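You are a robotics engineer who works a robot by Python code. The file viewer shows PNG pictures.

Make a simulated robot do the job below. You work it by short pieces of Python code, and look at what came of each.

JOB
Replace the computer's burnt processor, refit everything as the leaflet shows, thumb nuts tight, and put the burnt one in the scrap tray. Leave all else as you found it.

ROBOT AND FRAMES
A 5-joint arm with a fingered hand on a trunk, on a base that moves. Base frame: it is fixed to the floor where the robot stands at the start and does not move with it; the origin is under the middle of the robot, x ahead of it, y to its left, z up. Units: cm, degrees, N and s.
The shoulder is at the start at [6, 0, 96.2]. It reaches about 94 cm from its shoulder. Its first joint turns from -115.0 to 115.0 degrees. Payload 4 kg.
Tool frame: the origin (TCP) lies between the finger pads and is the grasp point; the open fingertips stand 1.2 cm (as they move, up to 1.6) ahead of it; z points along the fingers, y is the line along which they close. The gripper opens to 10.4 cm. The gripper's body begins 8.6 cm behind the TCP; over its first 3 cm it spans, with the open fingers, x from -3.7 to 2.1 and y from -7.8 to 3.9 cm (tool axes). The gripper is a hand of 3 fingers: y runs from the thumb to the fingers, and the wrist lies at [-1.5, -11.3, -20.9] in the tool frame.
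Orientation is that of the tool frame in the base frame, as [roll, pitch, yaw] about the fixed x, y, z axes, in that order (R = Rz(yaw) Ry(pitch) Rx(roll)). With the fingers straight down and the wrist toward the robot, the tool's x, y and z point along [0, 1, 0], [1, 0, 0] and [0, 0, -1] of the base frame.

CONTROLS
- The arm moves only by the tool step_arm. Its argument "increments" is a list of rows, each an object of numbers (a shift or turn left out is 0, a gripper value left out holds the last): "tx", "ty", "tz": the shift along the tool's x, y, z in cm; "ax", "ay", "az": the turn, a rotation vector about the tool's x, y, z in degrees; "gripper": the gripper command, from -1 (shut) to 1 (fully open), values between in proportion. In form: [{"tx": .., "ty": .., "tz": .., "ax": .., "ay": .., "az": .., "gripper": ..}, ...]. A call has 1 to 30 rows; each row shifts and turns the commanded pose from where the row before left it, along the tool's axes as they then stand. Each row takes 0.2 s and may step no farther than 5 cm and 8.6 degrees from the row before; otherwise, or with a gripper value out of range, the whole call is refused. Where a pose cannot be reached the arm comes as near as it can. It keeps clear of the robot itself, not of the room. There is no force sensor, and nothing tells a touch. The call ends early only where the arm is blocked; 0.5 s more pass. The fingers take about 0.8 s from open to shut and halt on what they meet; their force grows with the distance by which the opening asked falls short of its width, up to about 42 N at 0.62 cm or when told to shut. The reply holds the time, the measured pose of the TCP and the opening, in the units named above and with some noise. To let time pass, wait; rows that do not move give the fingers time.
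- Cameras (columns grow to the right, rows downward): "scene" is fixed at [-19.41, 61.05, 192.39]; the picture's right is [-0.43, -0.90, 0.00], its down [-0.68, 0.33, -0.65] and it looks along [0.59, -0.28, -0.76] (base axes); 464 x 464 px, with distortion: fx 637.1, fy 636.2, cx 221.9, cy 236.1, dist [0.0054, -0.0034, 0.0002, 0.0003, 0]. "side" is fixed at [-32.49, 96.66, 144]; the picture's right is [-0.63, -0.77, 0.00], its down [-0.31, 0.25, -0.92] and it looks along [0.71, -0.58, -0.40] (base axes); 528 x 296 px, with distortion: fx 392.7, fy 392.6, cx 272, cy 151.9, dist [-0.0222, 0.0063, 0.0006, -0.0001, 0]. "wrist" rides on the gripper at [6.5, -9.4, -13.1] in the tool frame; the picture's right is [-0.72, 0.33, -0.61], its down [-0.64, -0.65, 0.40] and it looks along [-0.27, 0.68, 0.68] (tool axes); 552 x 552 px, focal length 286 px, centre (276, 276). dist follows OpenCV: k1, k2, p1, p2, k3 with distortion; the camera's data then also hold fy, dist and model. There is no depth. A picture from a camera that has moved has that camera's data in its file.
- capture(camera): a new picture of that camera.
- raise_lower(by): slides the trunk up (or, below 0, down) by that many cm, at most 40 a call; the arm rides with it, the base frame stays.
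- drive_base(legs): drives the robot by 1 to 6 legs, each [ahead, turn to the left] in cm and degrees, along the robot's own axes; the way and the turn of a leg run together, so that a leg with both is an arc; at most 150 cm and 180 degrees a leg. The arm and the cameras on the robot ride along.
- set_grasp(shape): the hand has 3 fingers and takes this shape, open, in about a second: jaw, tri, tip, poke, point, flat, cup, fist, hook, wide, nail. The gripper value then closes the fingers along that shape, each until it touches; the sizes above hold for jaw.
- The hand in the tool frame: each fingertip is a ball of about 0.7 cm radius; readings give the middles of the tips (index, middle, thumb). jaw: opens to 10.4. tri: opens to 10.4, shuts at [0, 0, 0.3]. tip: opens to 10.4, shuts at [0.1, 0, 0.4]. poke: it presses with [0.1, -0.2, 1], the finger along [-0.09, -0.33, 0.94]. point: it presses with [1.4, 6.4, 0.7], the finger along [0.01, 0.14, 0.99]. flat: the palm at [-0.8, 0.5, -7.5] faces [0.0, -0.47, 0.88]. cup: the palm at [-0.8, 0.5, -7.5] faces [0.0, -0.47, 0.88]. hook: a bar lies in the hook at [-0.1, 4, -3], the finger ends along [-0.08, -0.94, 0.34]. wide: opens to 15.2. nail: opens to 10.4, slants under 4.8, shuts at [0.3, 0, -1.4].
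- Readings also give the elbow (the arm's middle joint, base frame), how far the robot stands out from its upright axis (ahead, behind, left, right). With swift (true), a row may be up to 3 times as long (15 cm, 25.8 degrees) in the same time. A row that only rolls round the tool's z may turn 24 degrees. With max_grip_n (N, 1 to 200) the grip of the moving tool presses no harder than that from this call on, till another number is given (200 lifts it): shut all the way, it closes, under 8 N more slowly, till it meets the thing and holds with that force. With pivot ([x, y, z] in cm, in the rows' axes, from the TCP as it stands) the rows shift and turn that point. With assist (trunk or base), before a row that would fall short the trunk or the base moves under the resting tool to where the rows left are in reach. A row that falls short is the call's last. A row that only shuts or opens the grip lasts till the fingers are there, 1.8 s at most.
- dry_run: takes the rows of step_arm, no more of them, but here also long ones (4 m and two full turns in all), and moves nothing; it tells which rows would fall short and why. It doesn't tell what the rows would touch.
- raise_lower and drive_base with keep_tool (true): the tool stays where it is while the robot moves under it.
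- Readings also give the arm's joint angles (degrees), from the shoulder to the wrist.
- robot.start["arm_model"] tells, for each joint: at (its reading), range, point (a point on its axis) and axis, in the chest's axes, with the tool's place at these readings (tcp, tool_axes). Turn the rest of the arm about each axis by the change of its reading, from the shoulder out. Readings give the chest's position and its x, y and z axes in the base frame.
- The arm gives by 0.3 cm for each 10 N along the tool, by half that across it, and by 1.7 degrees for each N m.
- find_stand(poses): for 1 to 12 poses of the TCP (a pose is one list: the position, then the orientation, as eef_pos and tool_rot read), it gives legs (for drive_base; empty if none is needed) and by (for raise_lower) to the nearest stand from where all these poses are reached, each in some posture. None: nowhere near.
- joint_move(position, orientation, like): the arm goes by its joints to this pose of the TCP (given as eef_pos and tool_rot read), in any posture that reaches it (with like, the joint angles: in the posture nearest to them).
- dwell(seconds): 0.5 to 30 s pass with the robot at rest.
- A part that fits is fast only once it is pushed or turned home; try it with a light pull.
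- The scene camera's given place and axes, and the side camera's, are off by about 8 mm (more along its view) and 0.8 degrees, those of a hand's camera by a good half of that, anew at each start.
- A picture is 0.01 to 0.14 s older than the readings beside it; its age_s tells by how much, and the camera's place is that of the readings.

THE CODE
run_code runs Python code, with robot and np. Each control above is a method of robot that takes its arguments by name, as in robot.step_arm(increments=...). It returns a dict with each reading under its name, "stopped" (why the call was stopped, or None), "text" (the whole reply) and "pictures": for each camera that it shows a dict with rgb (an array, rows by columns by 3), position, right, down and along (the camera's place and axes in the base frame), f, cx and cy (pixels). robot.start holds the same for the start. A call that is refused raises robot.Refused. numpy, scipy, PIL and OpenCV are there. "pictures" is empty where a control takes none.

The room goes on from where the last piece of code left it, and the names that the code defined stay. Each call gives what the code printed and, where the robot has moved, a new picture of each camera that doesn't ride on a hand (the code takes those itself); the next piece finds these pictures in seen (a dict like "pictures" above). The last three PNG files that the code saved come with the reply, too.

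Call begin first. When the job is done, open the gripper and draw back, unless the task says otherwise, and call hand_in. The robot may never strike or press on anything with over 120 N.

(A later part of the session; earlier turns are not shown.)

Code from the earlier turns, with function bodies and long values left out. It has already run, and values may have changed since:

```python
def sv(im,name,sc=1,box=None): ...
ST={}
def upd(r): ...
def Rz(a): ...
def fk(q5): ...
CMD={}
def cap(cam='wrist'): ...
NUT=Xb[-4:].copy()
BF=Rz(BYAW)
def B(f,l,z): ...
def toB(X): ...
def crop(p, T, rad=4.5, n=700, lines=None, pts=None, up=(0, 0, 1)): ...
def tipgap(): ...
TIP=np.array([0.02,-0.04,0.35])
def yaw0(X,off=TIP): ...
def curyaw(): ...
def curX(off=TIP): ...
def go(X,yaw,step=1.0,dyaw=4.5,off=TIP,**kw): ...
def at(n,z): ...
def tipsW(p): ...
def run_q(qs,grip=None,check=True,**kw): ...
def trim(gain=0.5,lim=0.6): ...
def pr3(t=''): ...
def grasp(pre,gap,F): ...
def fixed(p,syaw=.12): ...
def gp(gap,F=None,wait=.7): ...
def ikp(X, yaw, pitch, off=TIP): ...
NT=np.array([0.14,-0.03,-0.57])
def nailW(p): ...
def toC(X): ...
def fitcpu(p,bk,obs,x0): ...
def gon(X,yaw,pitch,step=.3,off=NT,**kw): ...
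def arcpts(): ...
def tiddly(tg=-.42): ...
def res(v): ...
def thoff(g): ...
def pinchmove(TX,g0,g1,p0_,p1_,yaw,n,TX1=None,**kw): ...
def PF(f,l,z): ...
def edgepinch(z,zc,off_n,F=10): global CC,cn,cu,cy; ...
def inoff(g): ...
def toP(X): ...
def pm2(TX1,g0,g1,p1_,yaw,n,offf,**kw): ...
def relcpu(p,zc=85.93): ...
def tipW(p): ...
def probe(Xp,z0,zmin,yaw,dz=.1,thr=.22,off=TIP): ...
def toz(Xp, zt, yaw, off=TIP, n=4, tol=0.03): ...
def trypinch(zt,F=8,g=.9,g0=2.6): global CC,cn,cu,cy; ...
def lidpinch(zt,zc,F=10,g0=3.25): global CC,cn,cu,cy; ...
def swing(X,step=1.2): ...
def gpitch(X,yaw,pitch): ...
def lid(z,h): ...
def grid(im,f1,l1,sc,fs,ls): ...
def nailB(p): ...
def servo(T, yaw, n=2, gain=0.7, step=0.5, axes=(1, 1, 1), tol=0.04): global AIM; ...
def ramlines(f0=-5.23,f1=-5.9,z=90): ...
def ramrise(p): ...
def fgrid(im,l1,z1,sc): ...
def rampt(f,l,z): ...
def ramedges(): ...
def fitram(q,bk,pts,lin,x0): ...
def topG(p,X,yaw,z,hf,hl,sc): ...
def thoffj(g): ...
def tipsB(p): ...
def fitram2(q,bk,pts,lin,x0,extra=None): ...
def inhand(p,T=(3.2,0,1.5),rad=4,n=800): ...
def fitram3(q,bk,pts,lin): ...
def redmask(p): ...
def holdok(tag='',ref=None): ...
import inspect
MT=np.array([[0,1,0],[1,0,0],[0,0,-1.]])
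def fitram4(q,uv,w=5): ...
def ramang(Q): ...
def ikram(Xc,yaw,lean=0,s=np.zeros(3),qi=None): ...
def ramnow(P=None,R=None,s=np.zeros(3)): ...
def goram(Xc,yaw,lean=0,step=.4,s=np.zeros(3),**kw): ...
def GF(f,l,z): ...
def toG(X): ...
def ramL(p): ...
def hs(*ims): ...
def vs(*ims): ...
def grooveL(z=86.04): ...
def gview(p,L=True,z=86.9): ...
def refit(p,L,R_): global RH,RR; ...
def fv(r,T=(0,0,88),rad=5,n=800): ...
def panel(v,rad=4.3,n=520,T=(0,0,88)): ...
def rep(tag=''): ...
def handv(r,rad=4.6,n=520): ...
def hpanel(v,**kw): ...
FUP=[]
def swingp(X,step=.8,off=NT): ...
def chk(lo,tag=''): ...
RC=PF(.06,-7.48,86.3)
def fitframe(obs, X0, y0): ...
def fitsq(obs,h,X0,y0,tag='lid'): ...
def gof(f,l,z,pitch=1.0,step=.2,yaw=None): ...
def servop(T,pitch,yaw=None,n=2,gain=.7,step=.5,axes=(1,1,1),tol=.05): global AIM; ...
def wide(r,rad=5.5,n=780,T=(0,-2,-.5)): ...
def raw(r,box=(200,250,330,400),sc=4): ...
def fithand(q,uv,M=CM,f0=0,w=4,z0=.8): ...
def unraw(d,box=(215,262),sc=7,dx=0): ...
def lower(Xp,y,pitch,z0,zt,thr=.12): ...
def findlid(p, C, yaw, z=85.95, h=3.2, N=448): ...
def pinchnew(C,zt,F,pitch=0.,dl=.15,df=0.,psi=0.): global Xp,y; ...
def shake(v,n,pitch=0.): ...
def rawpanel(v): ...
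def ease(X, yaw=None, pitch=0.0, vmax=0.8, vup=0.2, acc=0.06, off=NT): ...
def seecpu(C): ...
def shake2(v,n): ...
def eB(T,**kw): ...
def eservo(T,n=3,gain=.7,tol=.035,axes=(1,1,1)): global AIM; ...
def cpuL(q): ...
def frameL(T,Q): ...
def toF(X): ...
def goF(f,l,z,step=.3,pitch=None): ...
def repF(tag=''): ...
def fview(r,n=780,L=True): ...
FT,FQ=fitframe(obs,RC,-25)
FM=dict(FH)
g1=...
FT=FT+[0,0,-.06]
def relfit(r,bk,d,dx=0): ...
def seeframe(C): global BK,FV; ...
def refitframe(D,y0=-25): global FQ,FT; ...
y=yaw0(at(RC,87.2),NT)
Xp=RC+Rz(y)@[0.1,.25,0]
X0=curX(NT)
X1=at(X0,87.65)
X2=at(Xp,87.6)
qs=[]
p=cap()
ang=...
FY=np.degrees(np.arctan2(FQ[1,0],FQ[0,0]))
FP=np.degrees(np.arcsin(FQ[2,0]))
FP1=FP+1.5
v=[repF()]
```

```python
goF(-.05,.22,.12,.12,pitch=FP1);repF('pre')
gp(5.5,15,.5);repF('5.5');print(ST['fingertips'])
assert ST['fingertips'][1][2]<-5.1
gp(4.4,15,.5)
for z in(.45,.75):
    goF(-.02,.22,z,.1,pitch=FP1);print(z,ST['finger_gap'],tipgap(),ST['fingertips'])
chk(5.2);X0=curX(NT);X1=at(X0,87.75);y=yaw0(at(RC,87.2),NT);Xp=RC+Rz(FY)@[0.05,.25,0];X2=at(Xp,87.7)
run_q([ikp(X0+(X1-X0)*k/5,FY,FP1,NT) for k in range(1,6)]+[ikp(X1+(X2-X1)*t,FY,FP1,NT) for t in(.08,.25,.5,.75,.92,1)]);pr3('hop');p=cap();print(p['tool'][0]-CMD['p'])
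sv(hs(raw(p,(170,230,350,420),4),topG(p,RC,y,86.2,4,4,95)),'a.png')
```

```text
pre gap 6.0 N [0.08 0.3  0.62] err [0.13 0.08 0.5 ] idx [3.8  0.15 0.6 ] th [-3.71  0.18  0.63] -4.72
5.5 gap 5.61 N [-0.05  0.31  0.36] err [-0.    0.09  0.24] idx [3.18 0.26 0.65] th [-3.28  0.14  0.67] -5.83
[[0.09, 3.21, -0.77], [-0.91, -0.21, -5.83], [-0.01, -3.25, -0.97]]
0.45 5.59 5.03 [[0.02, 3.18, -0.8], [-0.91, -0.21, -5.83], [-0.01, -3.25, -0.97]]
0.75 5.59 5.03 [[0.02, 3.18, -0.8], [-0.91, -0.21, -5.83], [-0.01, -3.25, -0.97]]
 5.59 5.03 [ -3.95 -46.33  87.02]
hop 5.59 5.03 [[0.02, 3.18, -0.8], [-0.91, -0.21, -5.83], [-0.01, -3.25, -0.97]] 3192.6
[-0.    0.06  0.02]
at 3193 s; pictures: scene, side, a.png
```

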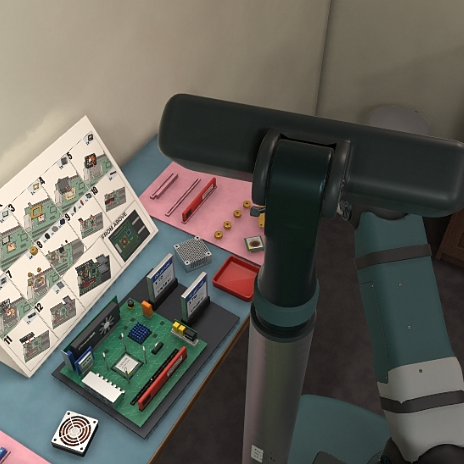

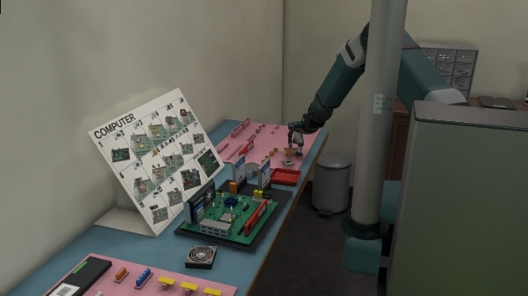

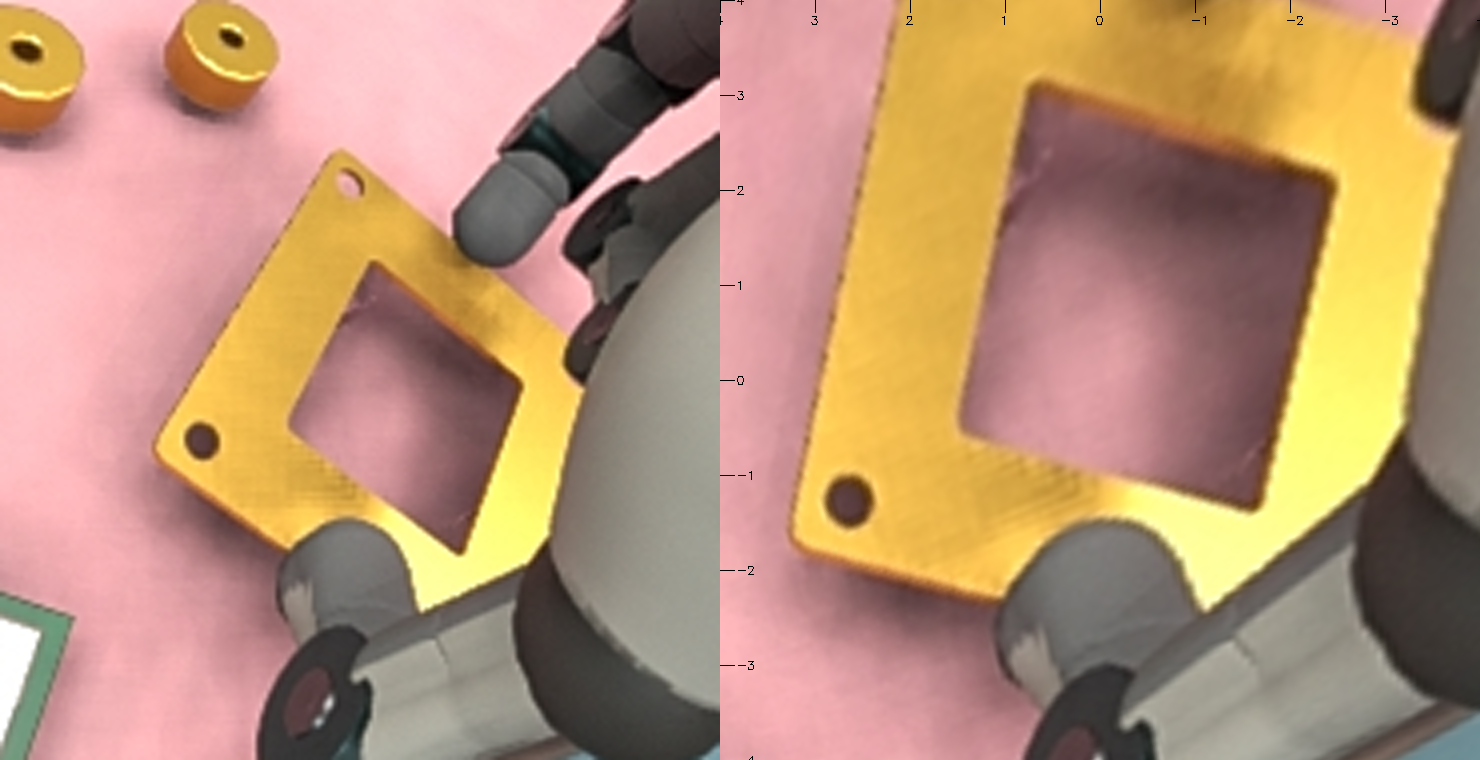

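```python
X3=at(RC+Rz(y)@[0.05,.25,0],87.3);n=14
run_q([ikp(X2+(X3-X2)*s,FY+(y-FY)*s,FP1+(.5-FP1)*s,NT) for s in(1-np.cos(np.pi*np.arange(1,n+1)/n))/2]);pr3('turn');v=[cap()]
if ST['finger_gap']>5.2:
    gon(at(X3,87.05),y,.5,step=.1);v.append(cap());print(nailW(v[-1]),ST['finger_gap'],tipgap())
sv(hs(raw(v[-1],(170,230,350,420),4),topG(v[-1],RC,y,86.5,4,4,95)),'a.png')
```

```text
turn 5.59 5.06 [[0.02, 3.18, -0.8], [-0.91, -0.21, -5.83], [-0.09, -3.28, -0.9]] 3195.5
[61.73  9.29 87.01] 3.82 2.85
at 3197 s; pictures: scene, side, a.png
```

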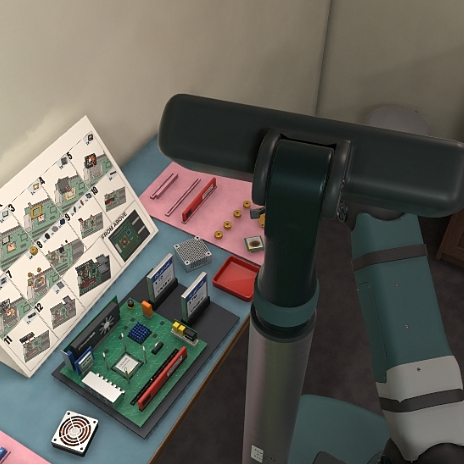

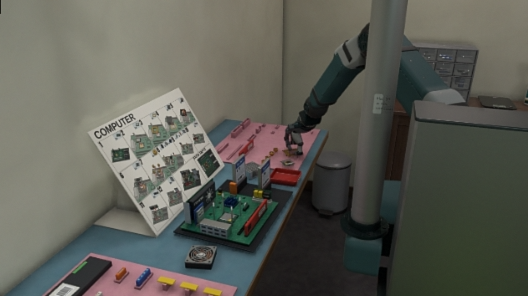

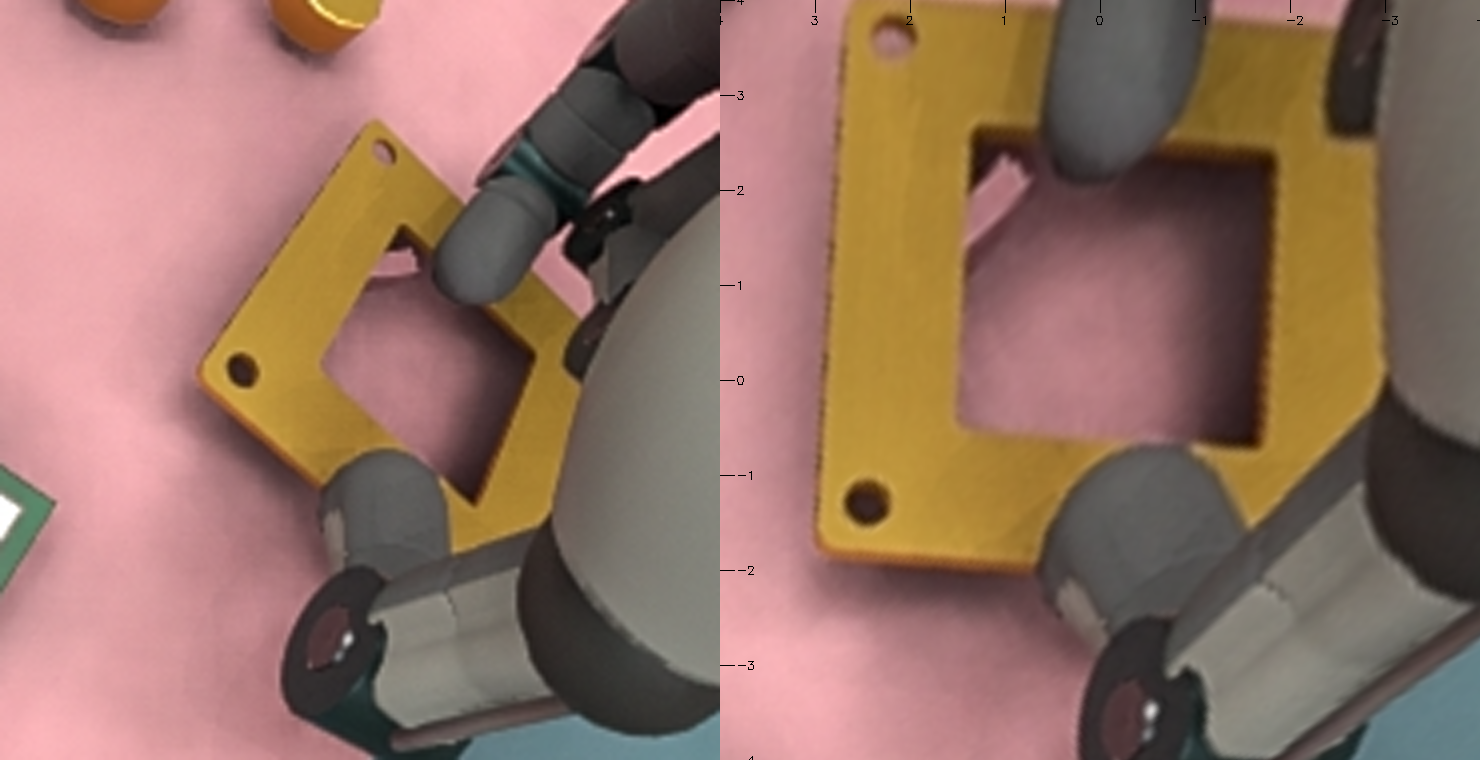

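```python
p=v[-1];print(p['tips']);pr3();p2=cap()
t_,Q_=fithand(p,unraw(dict(BL=(385,152),FL=(243,370),iBL=(403,226),iBR=(538,352),iFL=(321,367),iFR=(477,504)),(170,230),4),FM,w=.01)
P,R=p['tool'];T=P+R@t_;Q=R@Q_;print('centre rel RC',Rz(-y)@(T-RC),T[2],ramang(Q));print([Q_.T@(x-t_) for x in p['tips'][::2]])
sv(hs(raw(p,(170,230,350,420),4),raw(p2,(170,230,350,420),4)),'a.png')
```

```text
[[ 0.24  2.03 -1.33]
 [-0.92 -0.21 -5.77]
 [ 0.01 -2.22 -1.21]]
 3.82 2.85 [[0.24, 2.03, -1.33], [-0.92, -0.21, -5.77], [0.01, -2.22, -1.21]] 3196.6
fwd,left,up [ 1.06 -0.42 -0.11] back-up/left-up/yaw [-1.79 -0.24 -3.6 ] rms 0.39
centre rel RC [ 1.12 -0.27  0.04] 86.340442715525 [  1.18  -0.02 -18.35]
[array([0.88, 0.72, 1.47]), array([-3.34,  0.22,  1.21])]
at 3197 s; pictures: a.png
```

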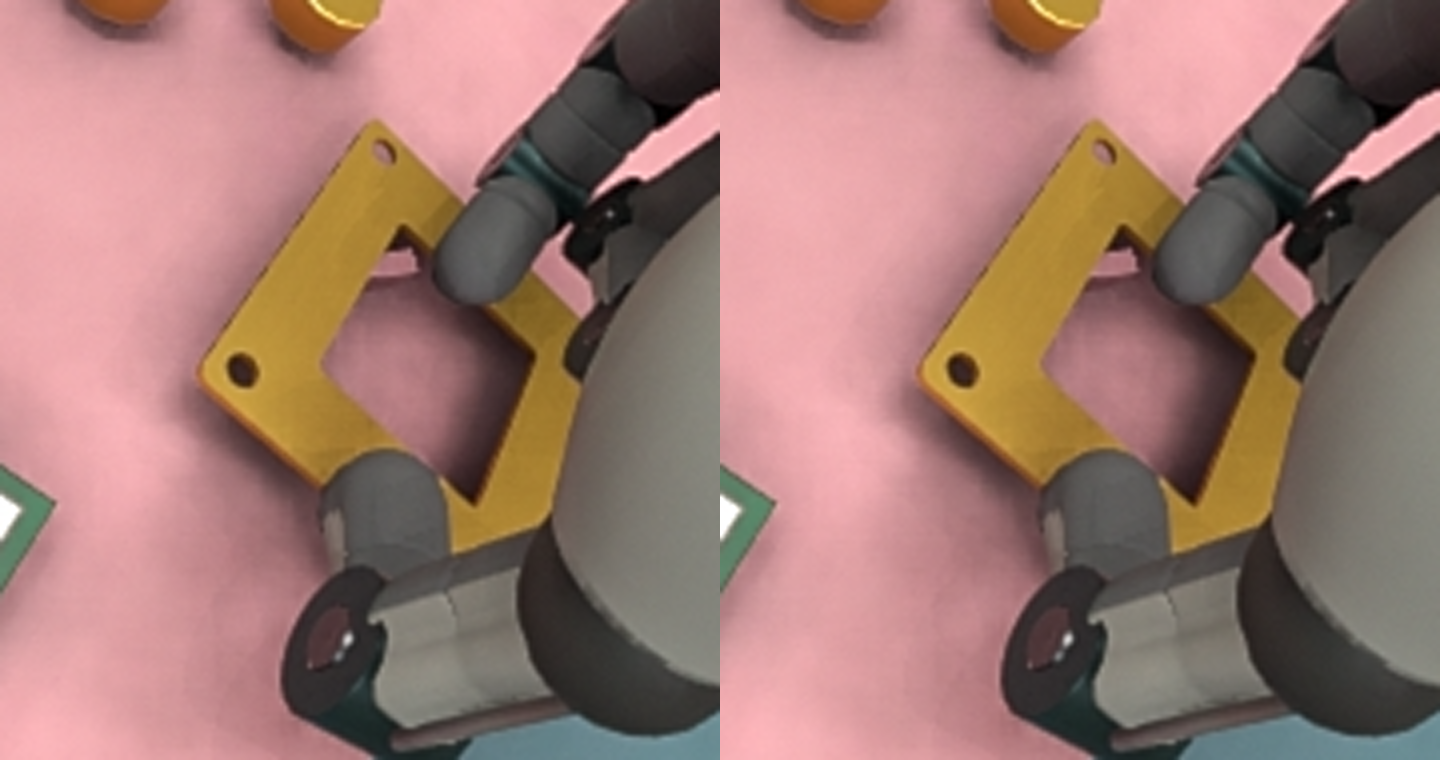

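```python
upd(robot.dwell(seconds=.5));pr3();a=cap();X=curX(NT)
gon(X+[0,0,-.2],y,.5,step=.1);pr3();b=cap();print(b['tool'][0]-CMD['p'])
sv(hs(*[topG(r,RC,y,86.65,4.2,4,95) for r in(a,b)]),'a.png')
```

```text
4.34 4.52 [[0.07, 2.91, -1.42], [-0.98, -0.41, -4.69], [0.14, -3.01, -1.52]] 3197.1
 4.34 4.52 [[0.07, 2.91, -1.42], [-0.98, -0.41, -4.69], [0.14, -3.01, -1.52]] 3197.9
[0.06 0.06 0.04]
at 3198 s; pictures: scene, side, a.png
```

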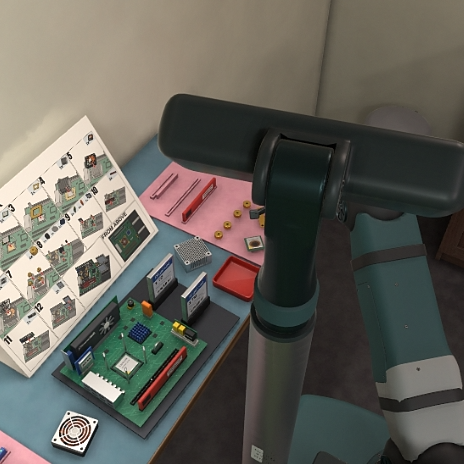

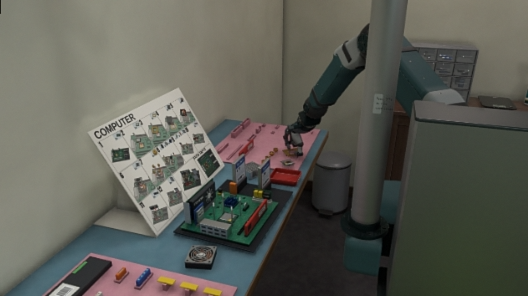

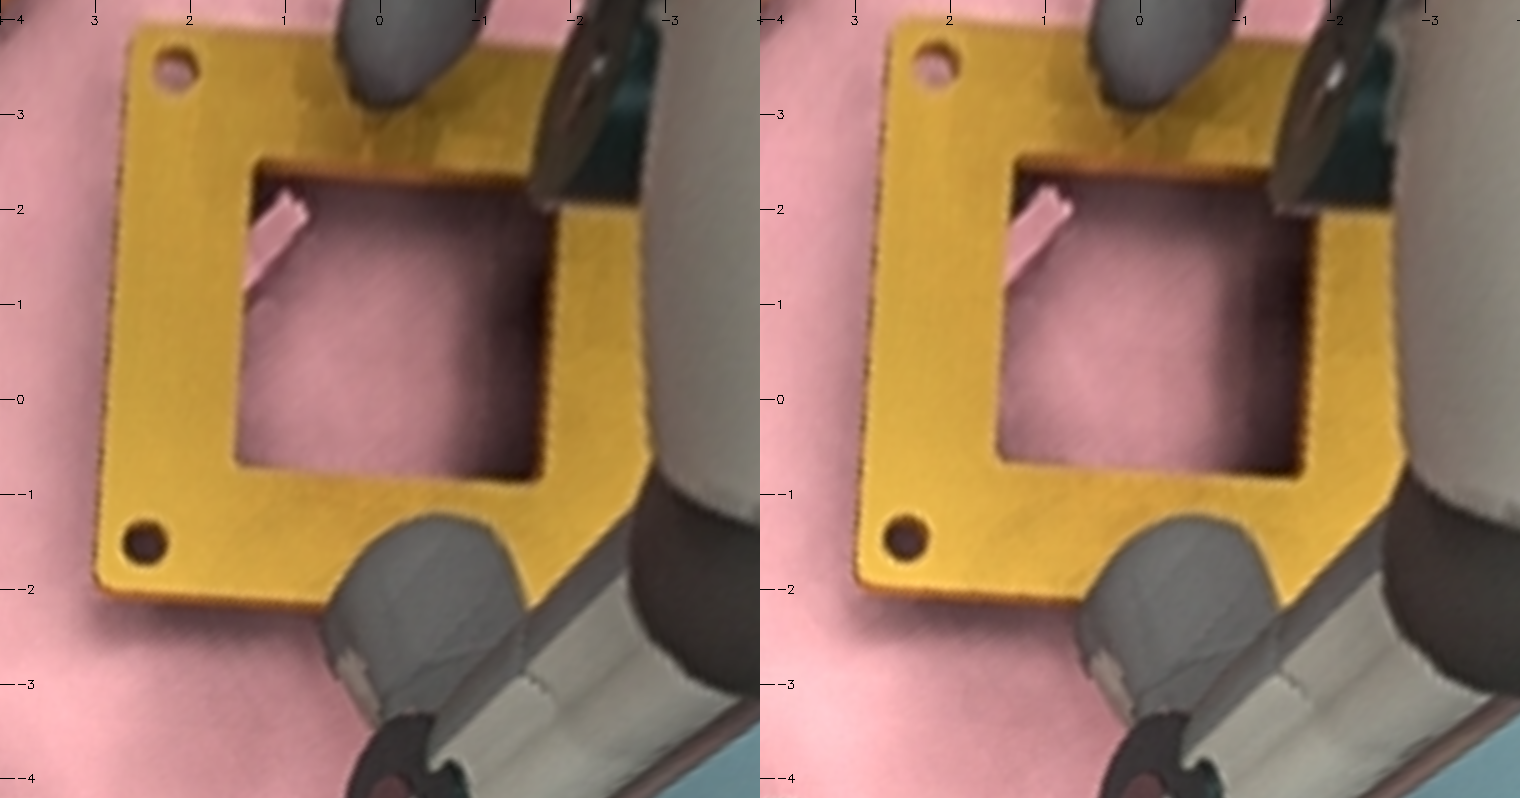

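```python
def goR(f,l,z,step=.3,pitch=0,off=NT): X=at(RC,z)+Rz(y)@[f,l,0];gon(X,yaw0(X,off),pitch,step=step,off=off)
goR(.05,.25,87.6);gp(2.5,6,.5);goR(2.75,.1,87.5,.6,pitch=-2);goR(2.75,.1,86.8,.25,pitch=-2);goR(2.75,.1,86.45,.12,pitch=-2);v=[cap()];print(Rz(-y)@(nailW(v[0])-at(RC,0)))
goR(2.05,.1,86.45,.12,pitch=-2);v.append(cap());print(Rz(-y)@(nailW(v[1])-at(RC,0)))
sv(hs(*[topG(r,RC,y,86.65,4.2,4,95) for r in v]),'a.png')
```

```text
[ 2.81  0.18 86.4 ]
[ 2.07  0.21 86.42]
at 3206 s; pictures: scene, side, a.png
```

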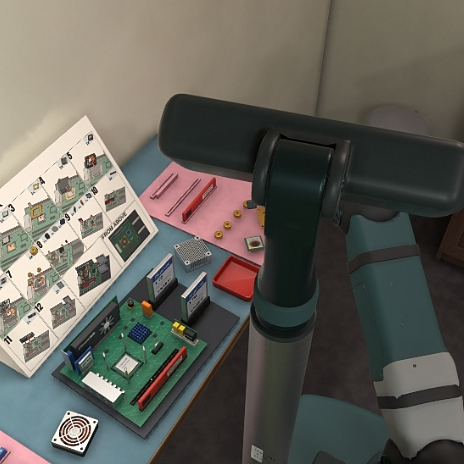

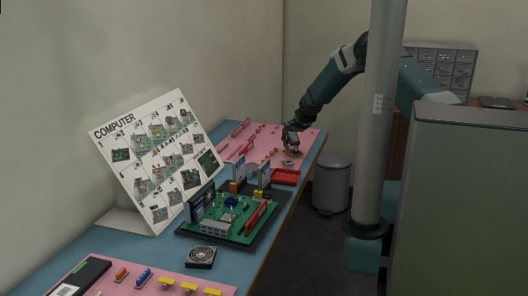

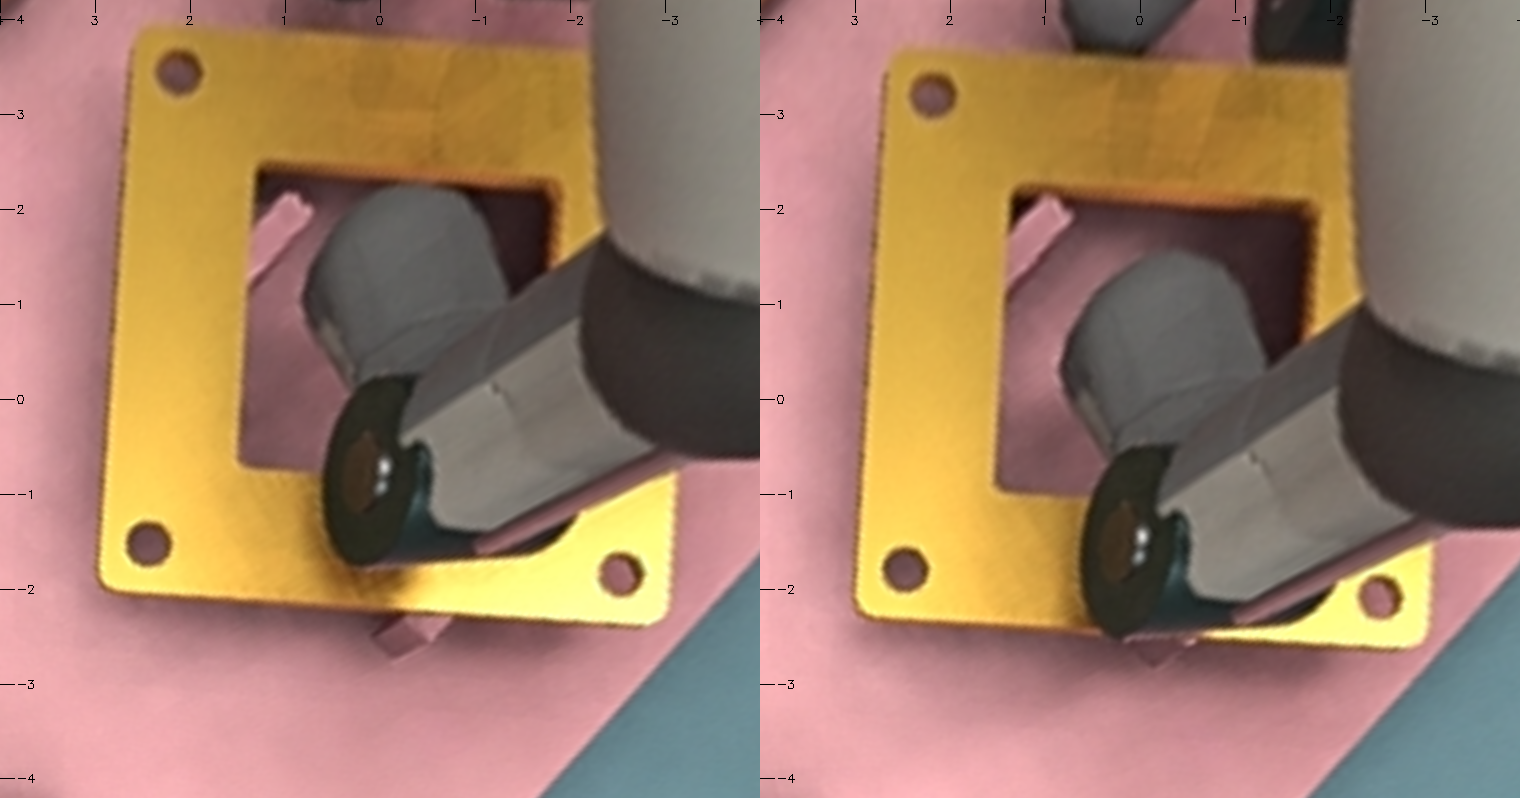

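```python
goR(1.45,.15,86.45,.12,pitch=-2);v=[cap()]
goR(1.75,.15,86.5,.15,pitch=-2);goR(1.75,.1,88,.4,pitch=-2);goR(0,0,92,1)
upd(robot.set_grasp(shape='jaw'));gp(6.9,8,.5);pr3()
goR(-.05,-.15,89.5,.8,off=TIP);trim(.6);v.append(cap())
sv(hs(*[topG(r,RC,y,86.65,4.2,4,95) for r in v]),'a.png');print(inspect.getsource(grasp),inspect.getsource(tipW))
```

```text
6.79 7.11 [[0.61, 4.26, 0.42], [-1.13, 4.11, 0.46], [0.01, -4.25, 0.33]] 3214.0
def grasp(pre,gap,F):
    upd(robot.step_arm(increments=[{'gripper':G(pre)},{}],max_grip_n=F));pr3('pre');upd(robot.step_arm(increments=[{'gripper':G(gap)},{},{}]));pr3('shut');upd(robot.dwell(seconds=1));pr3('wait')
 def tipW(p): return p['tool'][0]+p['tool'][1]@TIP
at 3215 s; pictures: scene, side, a.png
```

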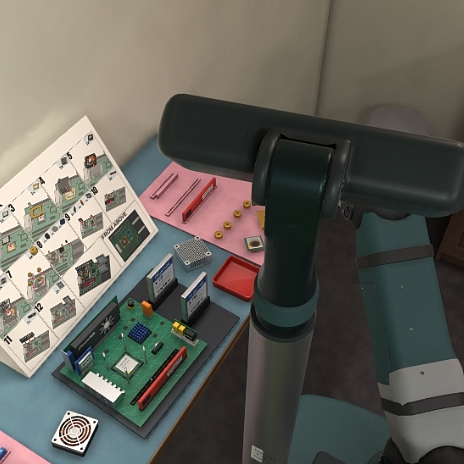

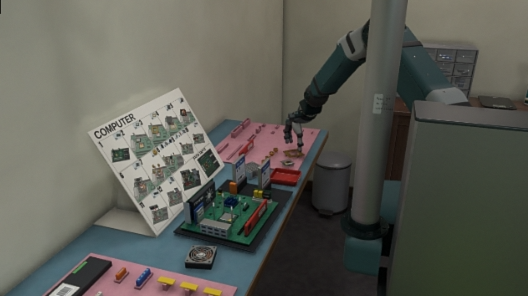

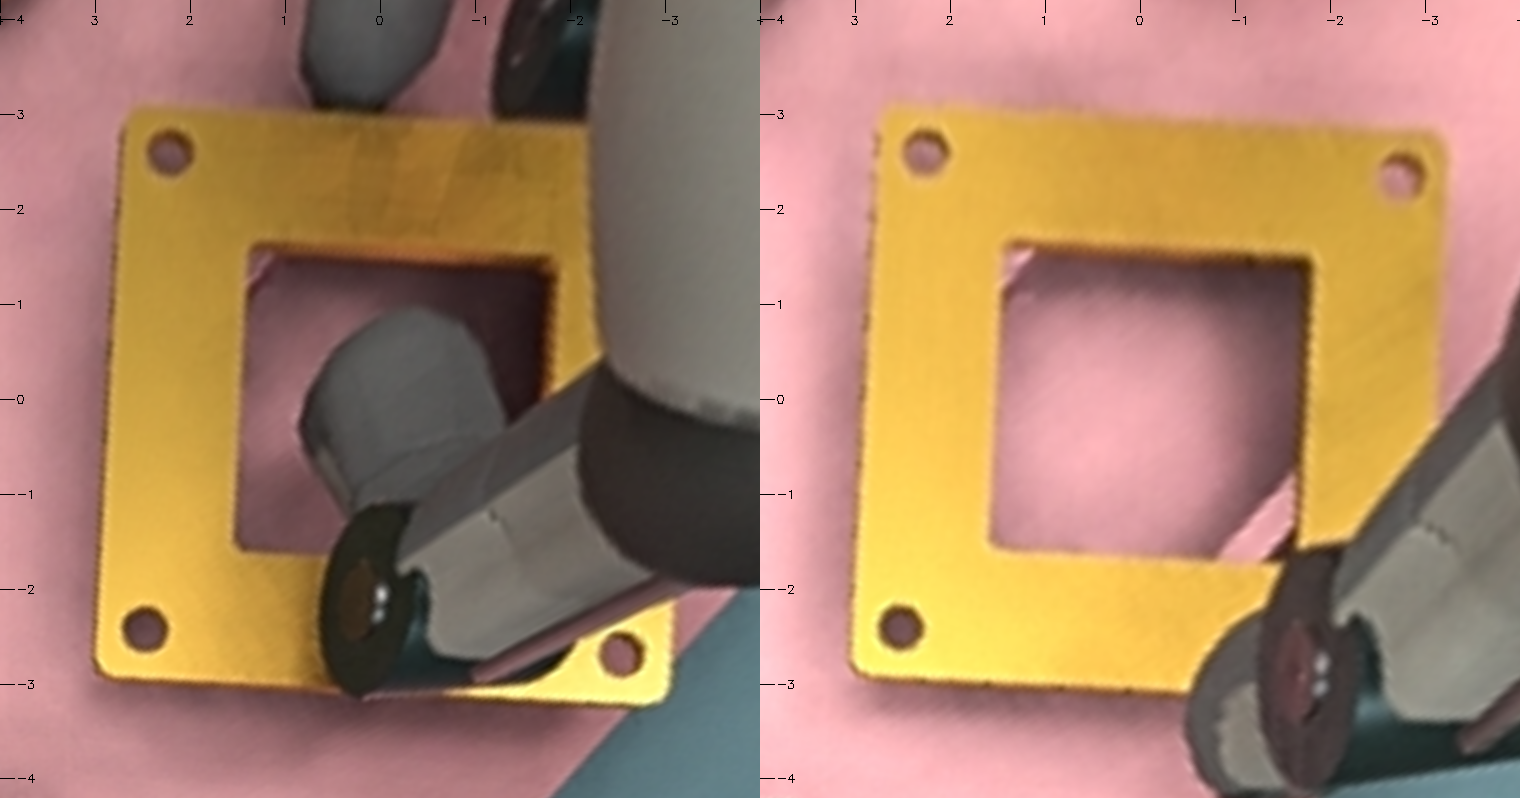

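```python
Xp=RC+Rz(y)@[-.05,-.08,0];yj=y-2.2
go(at(Xp,87.6),yj,step=.5);trim(.6);go(at(Xp,86.9),yj,step=.25);a=cap();print(Rz(-y)@(tipW(a)-at(RC,0)))
for zc in np.arange(86.65,86.0,-.08):
    go(at(Xp,zc),yj);zm=np.mean([tipW(cap())[2] for _ in range(2)]);print(round(zc,2),round(zm,2),end=' | ')
    if zm-zc>.16:break
go(at(Xp,zm-.03),yj);a=cap();print([Rz(-y)@(t-at(RC,0)) for t in tipsW(a)])
sv(crop(a,at(RC,86.6),5,800,pts=tipsW(a)),'a.png')
```

```text
[-0.01 -0.05 86.94]
86.65 86.78 | 86.57 86.58 | 86.49 86.57 | 86.41 86.57 | [array([ 4.27,  0.3 , 86.58]), array([ 4.05, -1.43, 86.5 ]), array([-4.26,  0.  , 86.68])]
at 3220 s; pictures: scene, side, a.png
```

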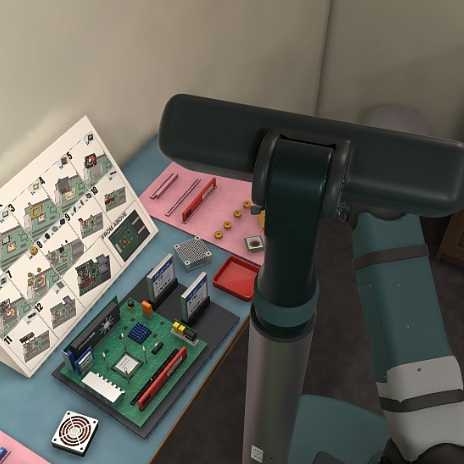

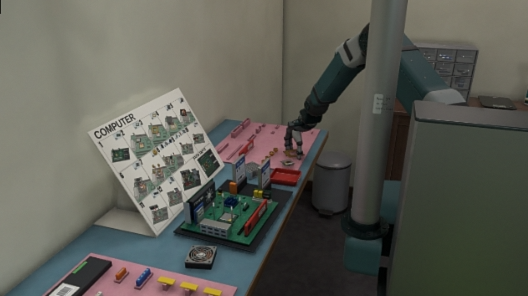

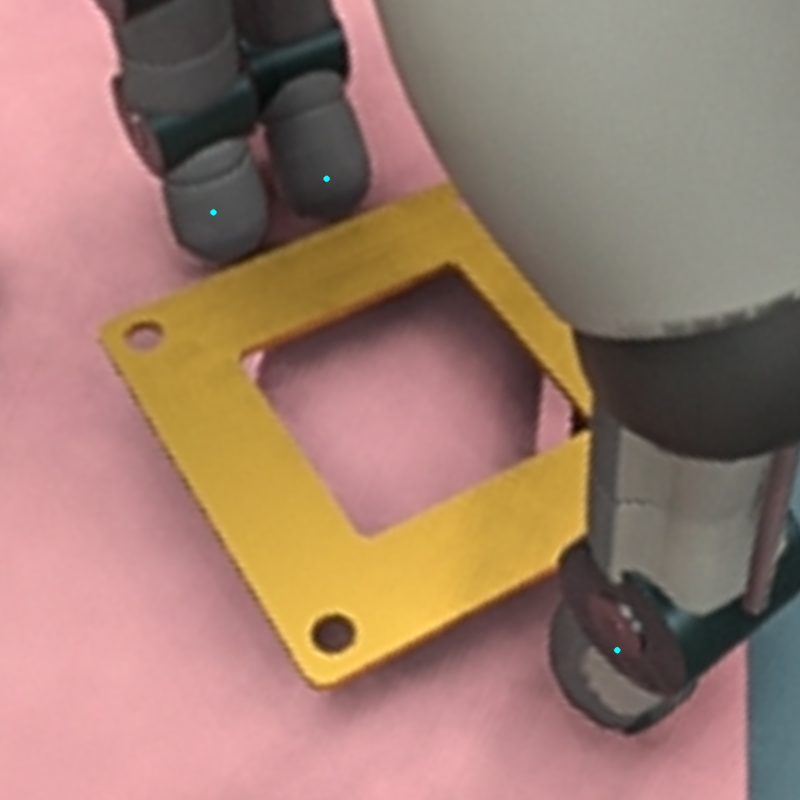

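```python
gon(at(Xp,86.52),yj,.7,off=TIP);grasp(6.4,5.2,8);v=[cap()];print(tipW(v[0])[2],[round(t[2],2) for t in tipsW(v[0])])
ease(at(Xp,87.05),yj,.7,off=TIP);pr3('lift');v.append(cap());upd(robot.dwell(seconds=5));pr3();v.append(cap())
sv(hs(*[raw(r,(150,230,350,440),2.7) for r in v]),'a.png')
```

```text
pre 6.3 6.4 [[0.61, 3.93, 0.39], [-1.07, 3.97, 0.37], [-0.02, -3.87, 0.35]] 3221.2
shut 5.56 5.55 [[0.68, 3.52, 0.4], [-1.12, 3.46, 0.4], [0.04, -3.43, 0.28]] 3222.4
wait 5.56 5.55 [[0.68, 3.52, 0.4], [-1.12, 3.46, 0.4], [0.04, -3.43, 0.28]] 3223.4
86.51267079595317 [np.float64(86.53), np.float64(86.48), np.float64(86.54)]
lift 5.56 5.55 [[0.68, 3.52, 0.4], [-1.12, 3.46, 0.4], [0.04, -3.43, 0.28]] 3224.8
 5.56 5.55 [[0.68, 3.52, 0.4], [-1.0, 3.53, 0.32], [0.04, -3.43, 0.28]] 3229.8
at 3230 s; pictures: scene, side, a.png
```

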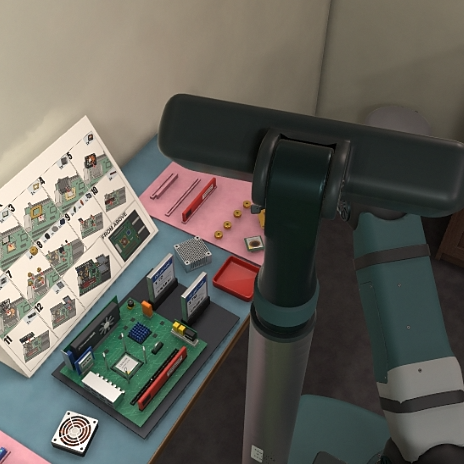

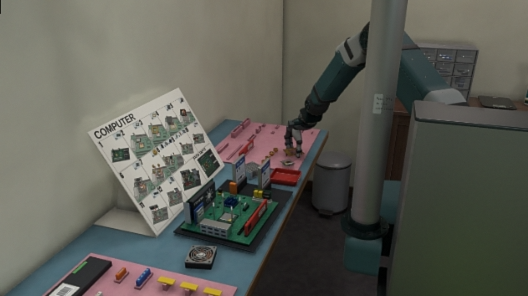

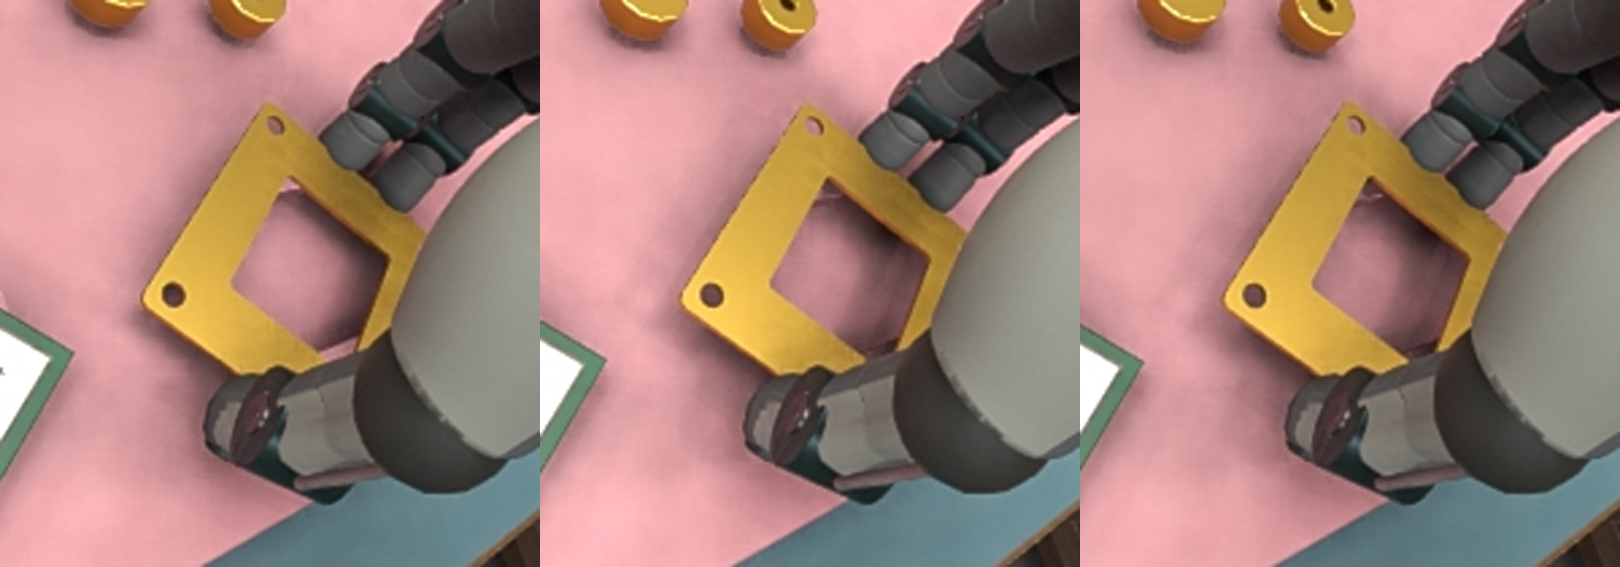

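```python
JREF=v[-1];v=[JREF]
for k in range(6):
    for d in([0,0,.7],[.2,-.3,.5],[0,0,0]):
        gon(at(Xp,86.95)+Rz(y)@d,yj+(1.5 if d[1] else 0),.7,step=.8,off=TIP)
    pr3(k)
    if ST['finger_gap']<5.35:break
    if k in(2,5): v.append(cap())
sv(hs(*[raw(r,(150,230,350,440),2.7) for r in v]),'a.png');sv(raw(v[-1],(170,230,350,420),5),'b.png')
```

```text
0 5.48 5.66 [[0.68, 3.52, 0.4], [-1.06, 3.51, 0.38], [0.1, -3.54, 0.32]] 3231.7
1 5.48 5.54 [[0.68, 3.52, 0.4], [-1.06, 3.51, 0.38], [-0.05, -3.42, 0.27]] 3233.3
2 5.48 5.54 [[0.68, 3.52, 0.4], [-1.06, 3.51, 0.38], [-0.05, -3.42, 0.27]] 3234.9
3 5.48 5.66 [[0.68, 3.52, 0.4], [-1.02, 3.56, 0.37], [-0.17, -3.54, 0.28]] 3236.8
4 5.53 5.69 [[0.68, 3.52, 0.4], [-1.02, 3.56, 0.37], [-0.02, -3.57, 0.32]] 3238.9
5 5.53 5.69 [[0.68, 3.52, 0.4], [-1.02, 3.56, 0.37], [-0.02, -3.57, 0.32]] 3241.0
at 3241 s; pictures: scene, side, a.png, b.png
```

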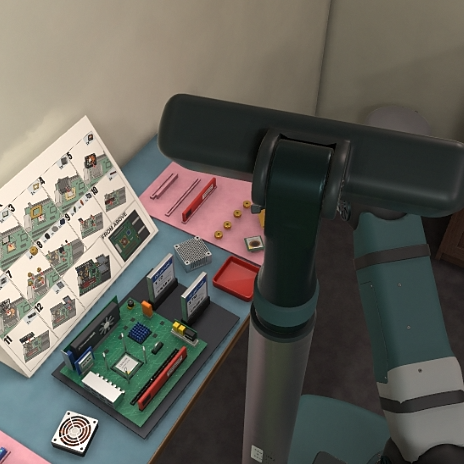

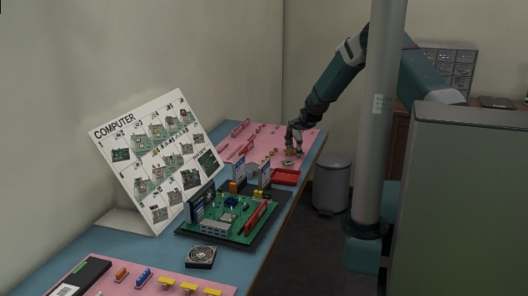

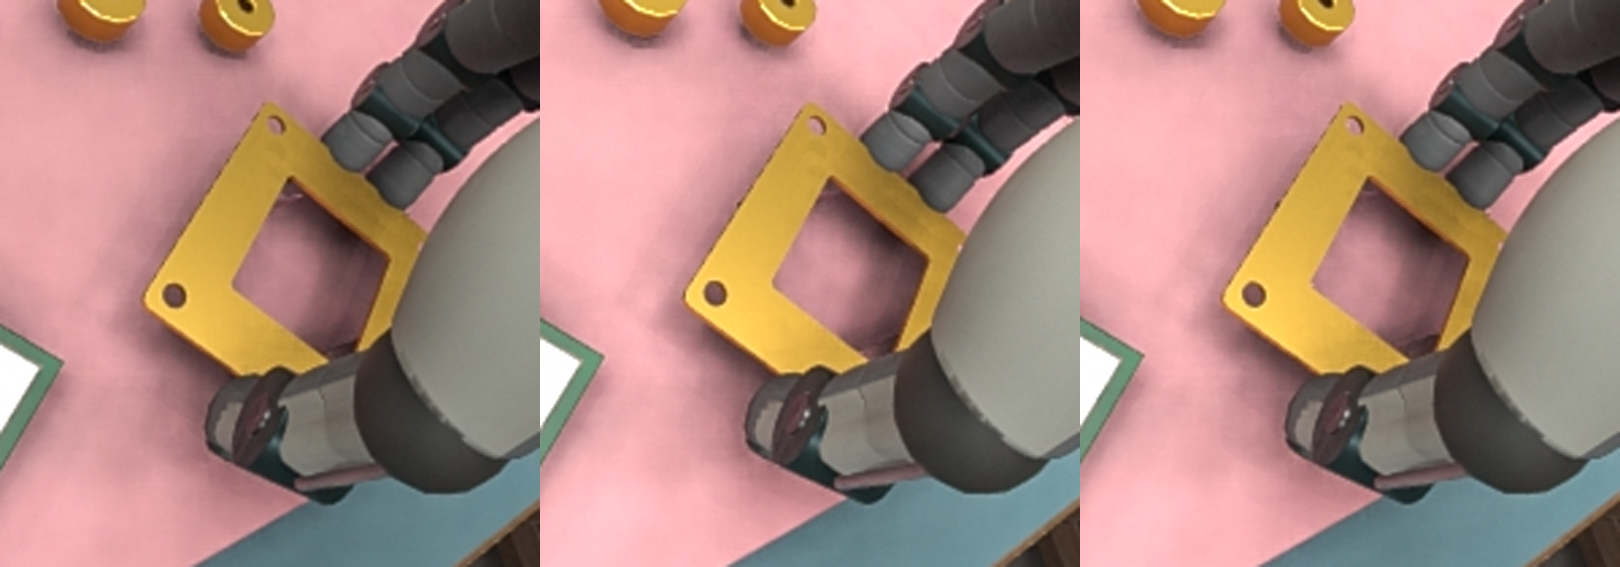

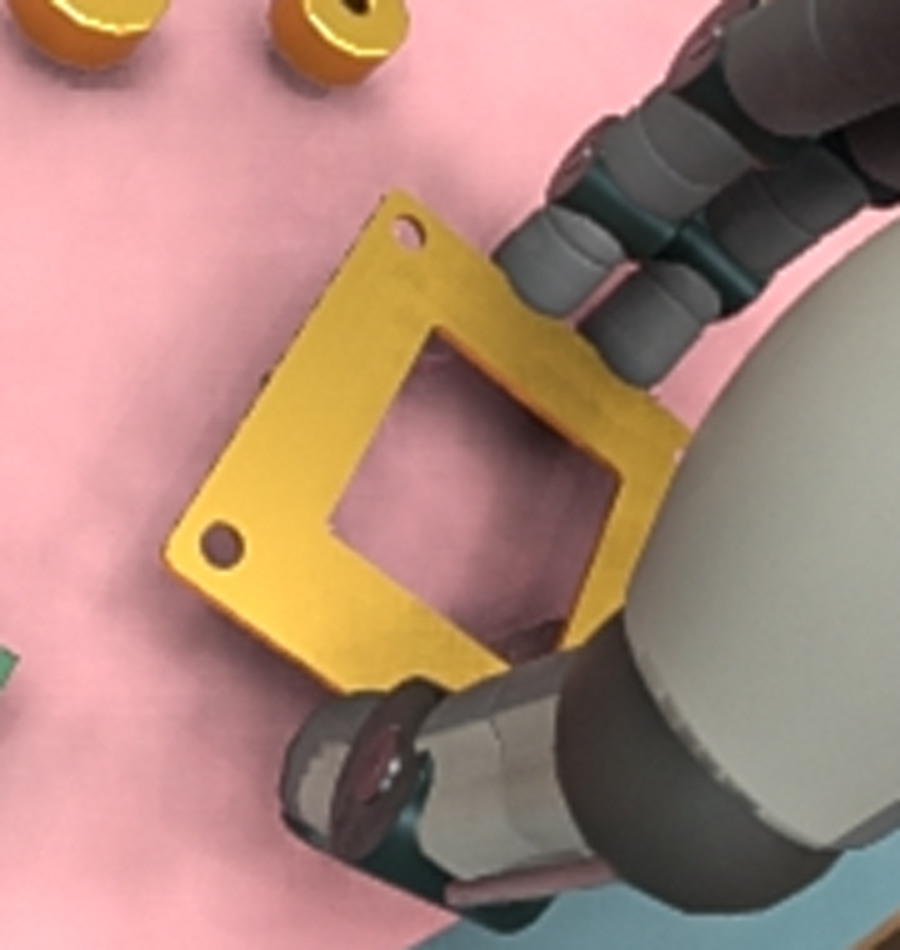

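```python
def eT(X,yaw=None,pitch=0.,**kw): kw.setdefault('vup',.4);kw.setdefault('acc',.1);kw.setdefault('vmax',1.0);ease(X,yaw,pitch,off=TIP,**kw)
eT(at(Xp,89.5),yj,.7);chk(5.35)
eT(B(-2,-38,94));chk(5.35)
eT(B(-2,-27,99));chk(5.35)
eT(B(-1.5,-12,99));chk(5.35)
eT(B(-1.2,0,99));chk(5.35)
eT(B(0,0,95));chk(5.35);p=cap();print(toB(tipW(fixed(p))),p['tool'][0]-CMD['p'],curyaw())
sv(raw(p,(140,230,350,440),5),'b.png')
```

```text
5.47 5.69 [ -2.44 -46.55  90.42]
 5.47 5.69 [ -1.92 -37.91  94.92]
 5.48 5.69 [ -1.93 -26.9   99.92]
 5.48 5.69 [ -1.46 -11.89  99.92]
 5.5 5.69 [-1.19  0.12 99.92]
 5.53 5.61 [ 0.01  0.12 95.92]
[ 0.15 -0.07 95.17] [0.   0.   0.32] 29.019618740812824
at 3261 s; pictures: scene, side, b.png
```

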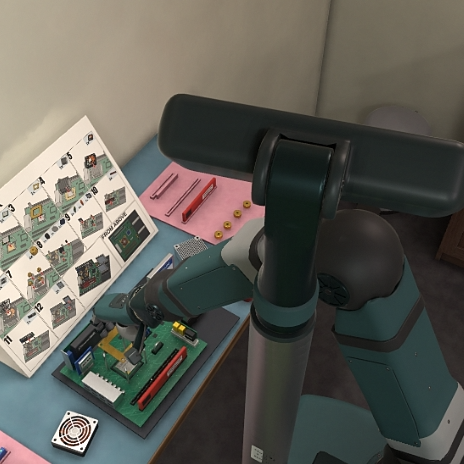

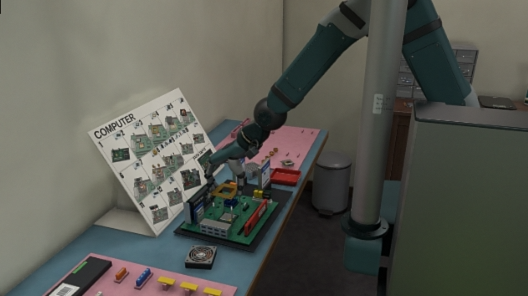

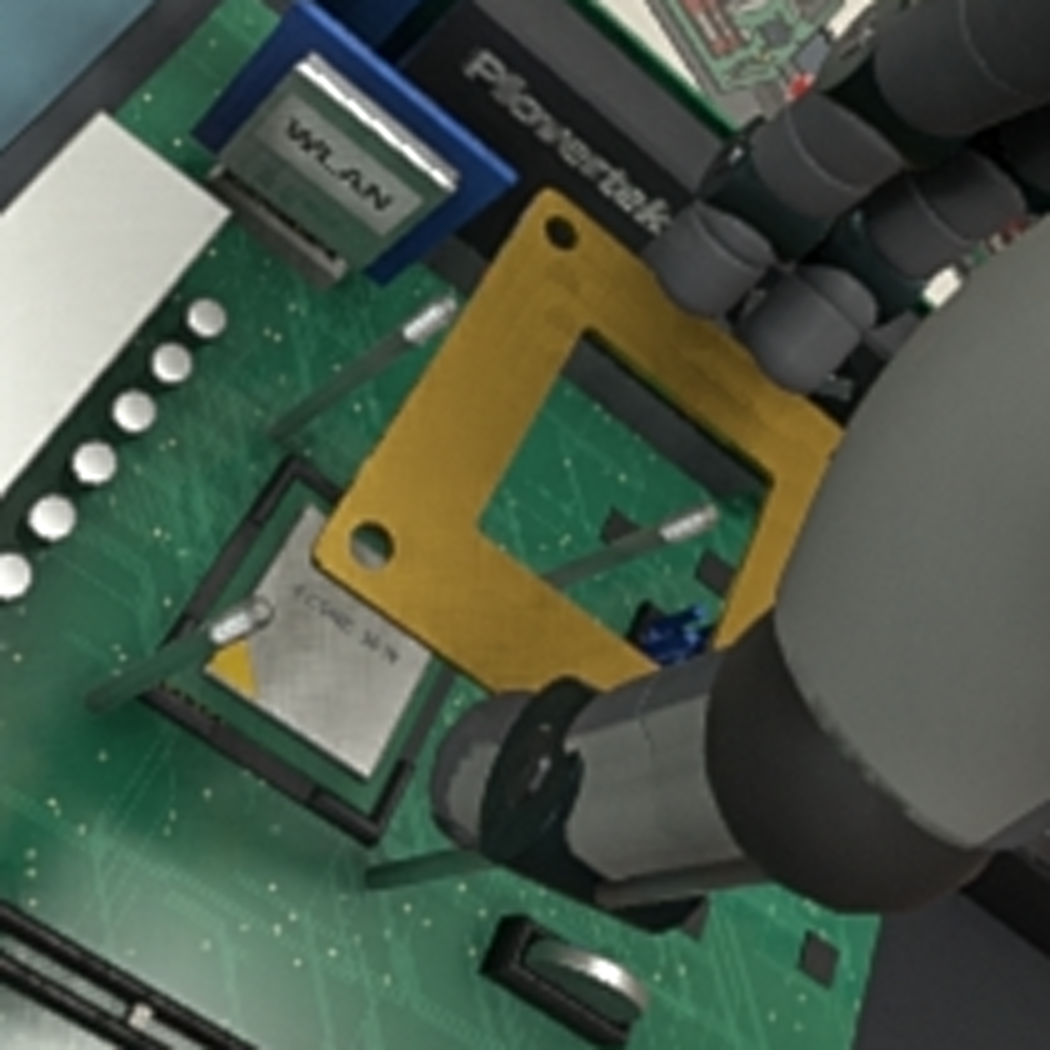

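```python
FHt,FHq=fithand(p,unraw(dict(BL=(562,232),FL=(373,545),iBL=(586,326),iBR=(775,479),iFL=(478,529)),(140,230),5),FM,w=3,z0=0)
fithand(v[-1],unraw(dict(BL=(408,231),FL=(222,544),iBL=(435,324),iBR=(624,476),iFL=(330,528)),(170,230),5),FM,w=3,z0=0)
def objB(r,t,Q):
    q=fixed(r);P,R=q['tool'];return toB(P+R@t),ramang(BF.T@R@Q)
print('now',objB(p,FHt,FHq));print('left studs',[objB(r,*g1) for r in FUP[:2]],[toB(n) for n in NUT] if len(np.shape(NUT))==2 else NUT)
def studL(): return [[B(a*2.5,b*2.5,87),B(a*2.5,b*2.5,92.8)] for a,b in[(1,1),(1,-1),(-1,-1),(-1,1)]]
q=fixed(p);sv(hs(crop(q,B(2.5,2.5,92.5),1.2,500,lines=studL()),crop(q,B(-2.5,2.5,92.5),1.2,500,lines=studL()),crop(q,B(2.5,-2.5,92.5),1.2,500,lines=studL())),'a.png')
```

```text
fwd,left,up [-0.07 -0.02 -0.19] back-up/left-up/yaw [-1.35 -1.48 -0.83] rms 0.26
fwd,left,up [-0.08  0.01 -0.13] back-up/left-up/yaw [-2.08 -1.75 -0.46] rms 0.33
now (array([ 0.12, -0.11, 95.33]), array([ 1.38, -1.27, -1.34]))
left studs [(array([-0.07, -0.04, 92.26]), array([-0.22, -1.34, -1.54])), (array([-0.06, -0.04, 92.86]), array([-0.21, -1.33, -1.48]))] [array([ 2.5,  2.5, 93.3]), array([ 2.5, -2.5, 93.3]), array([-2.5, -2.5, 93.3]), array([-2.5,  2.5, 93.3])]
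at 3261 s; pictures: a.png
```

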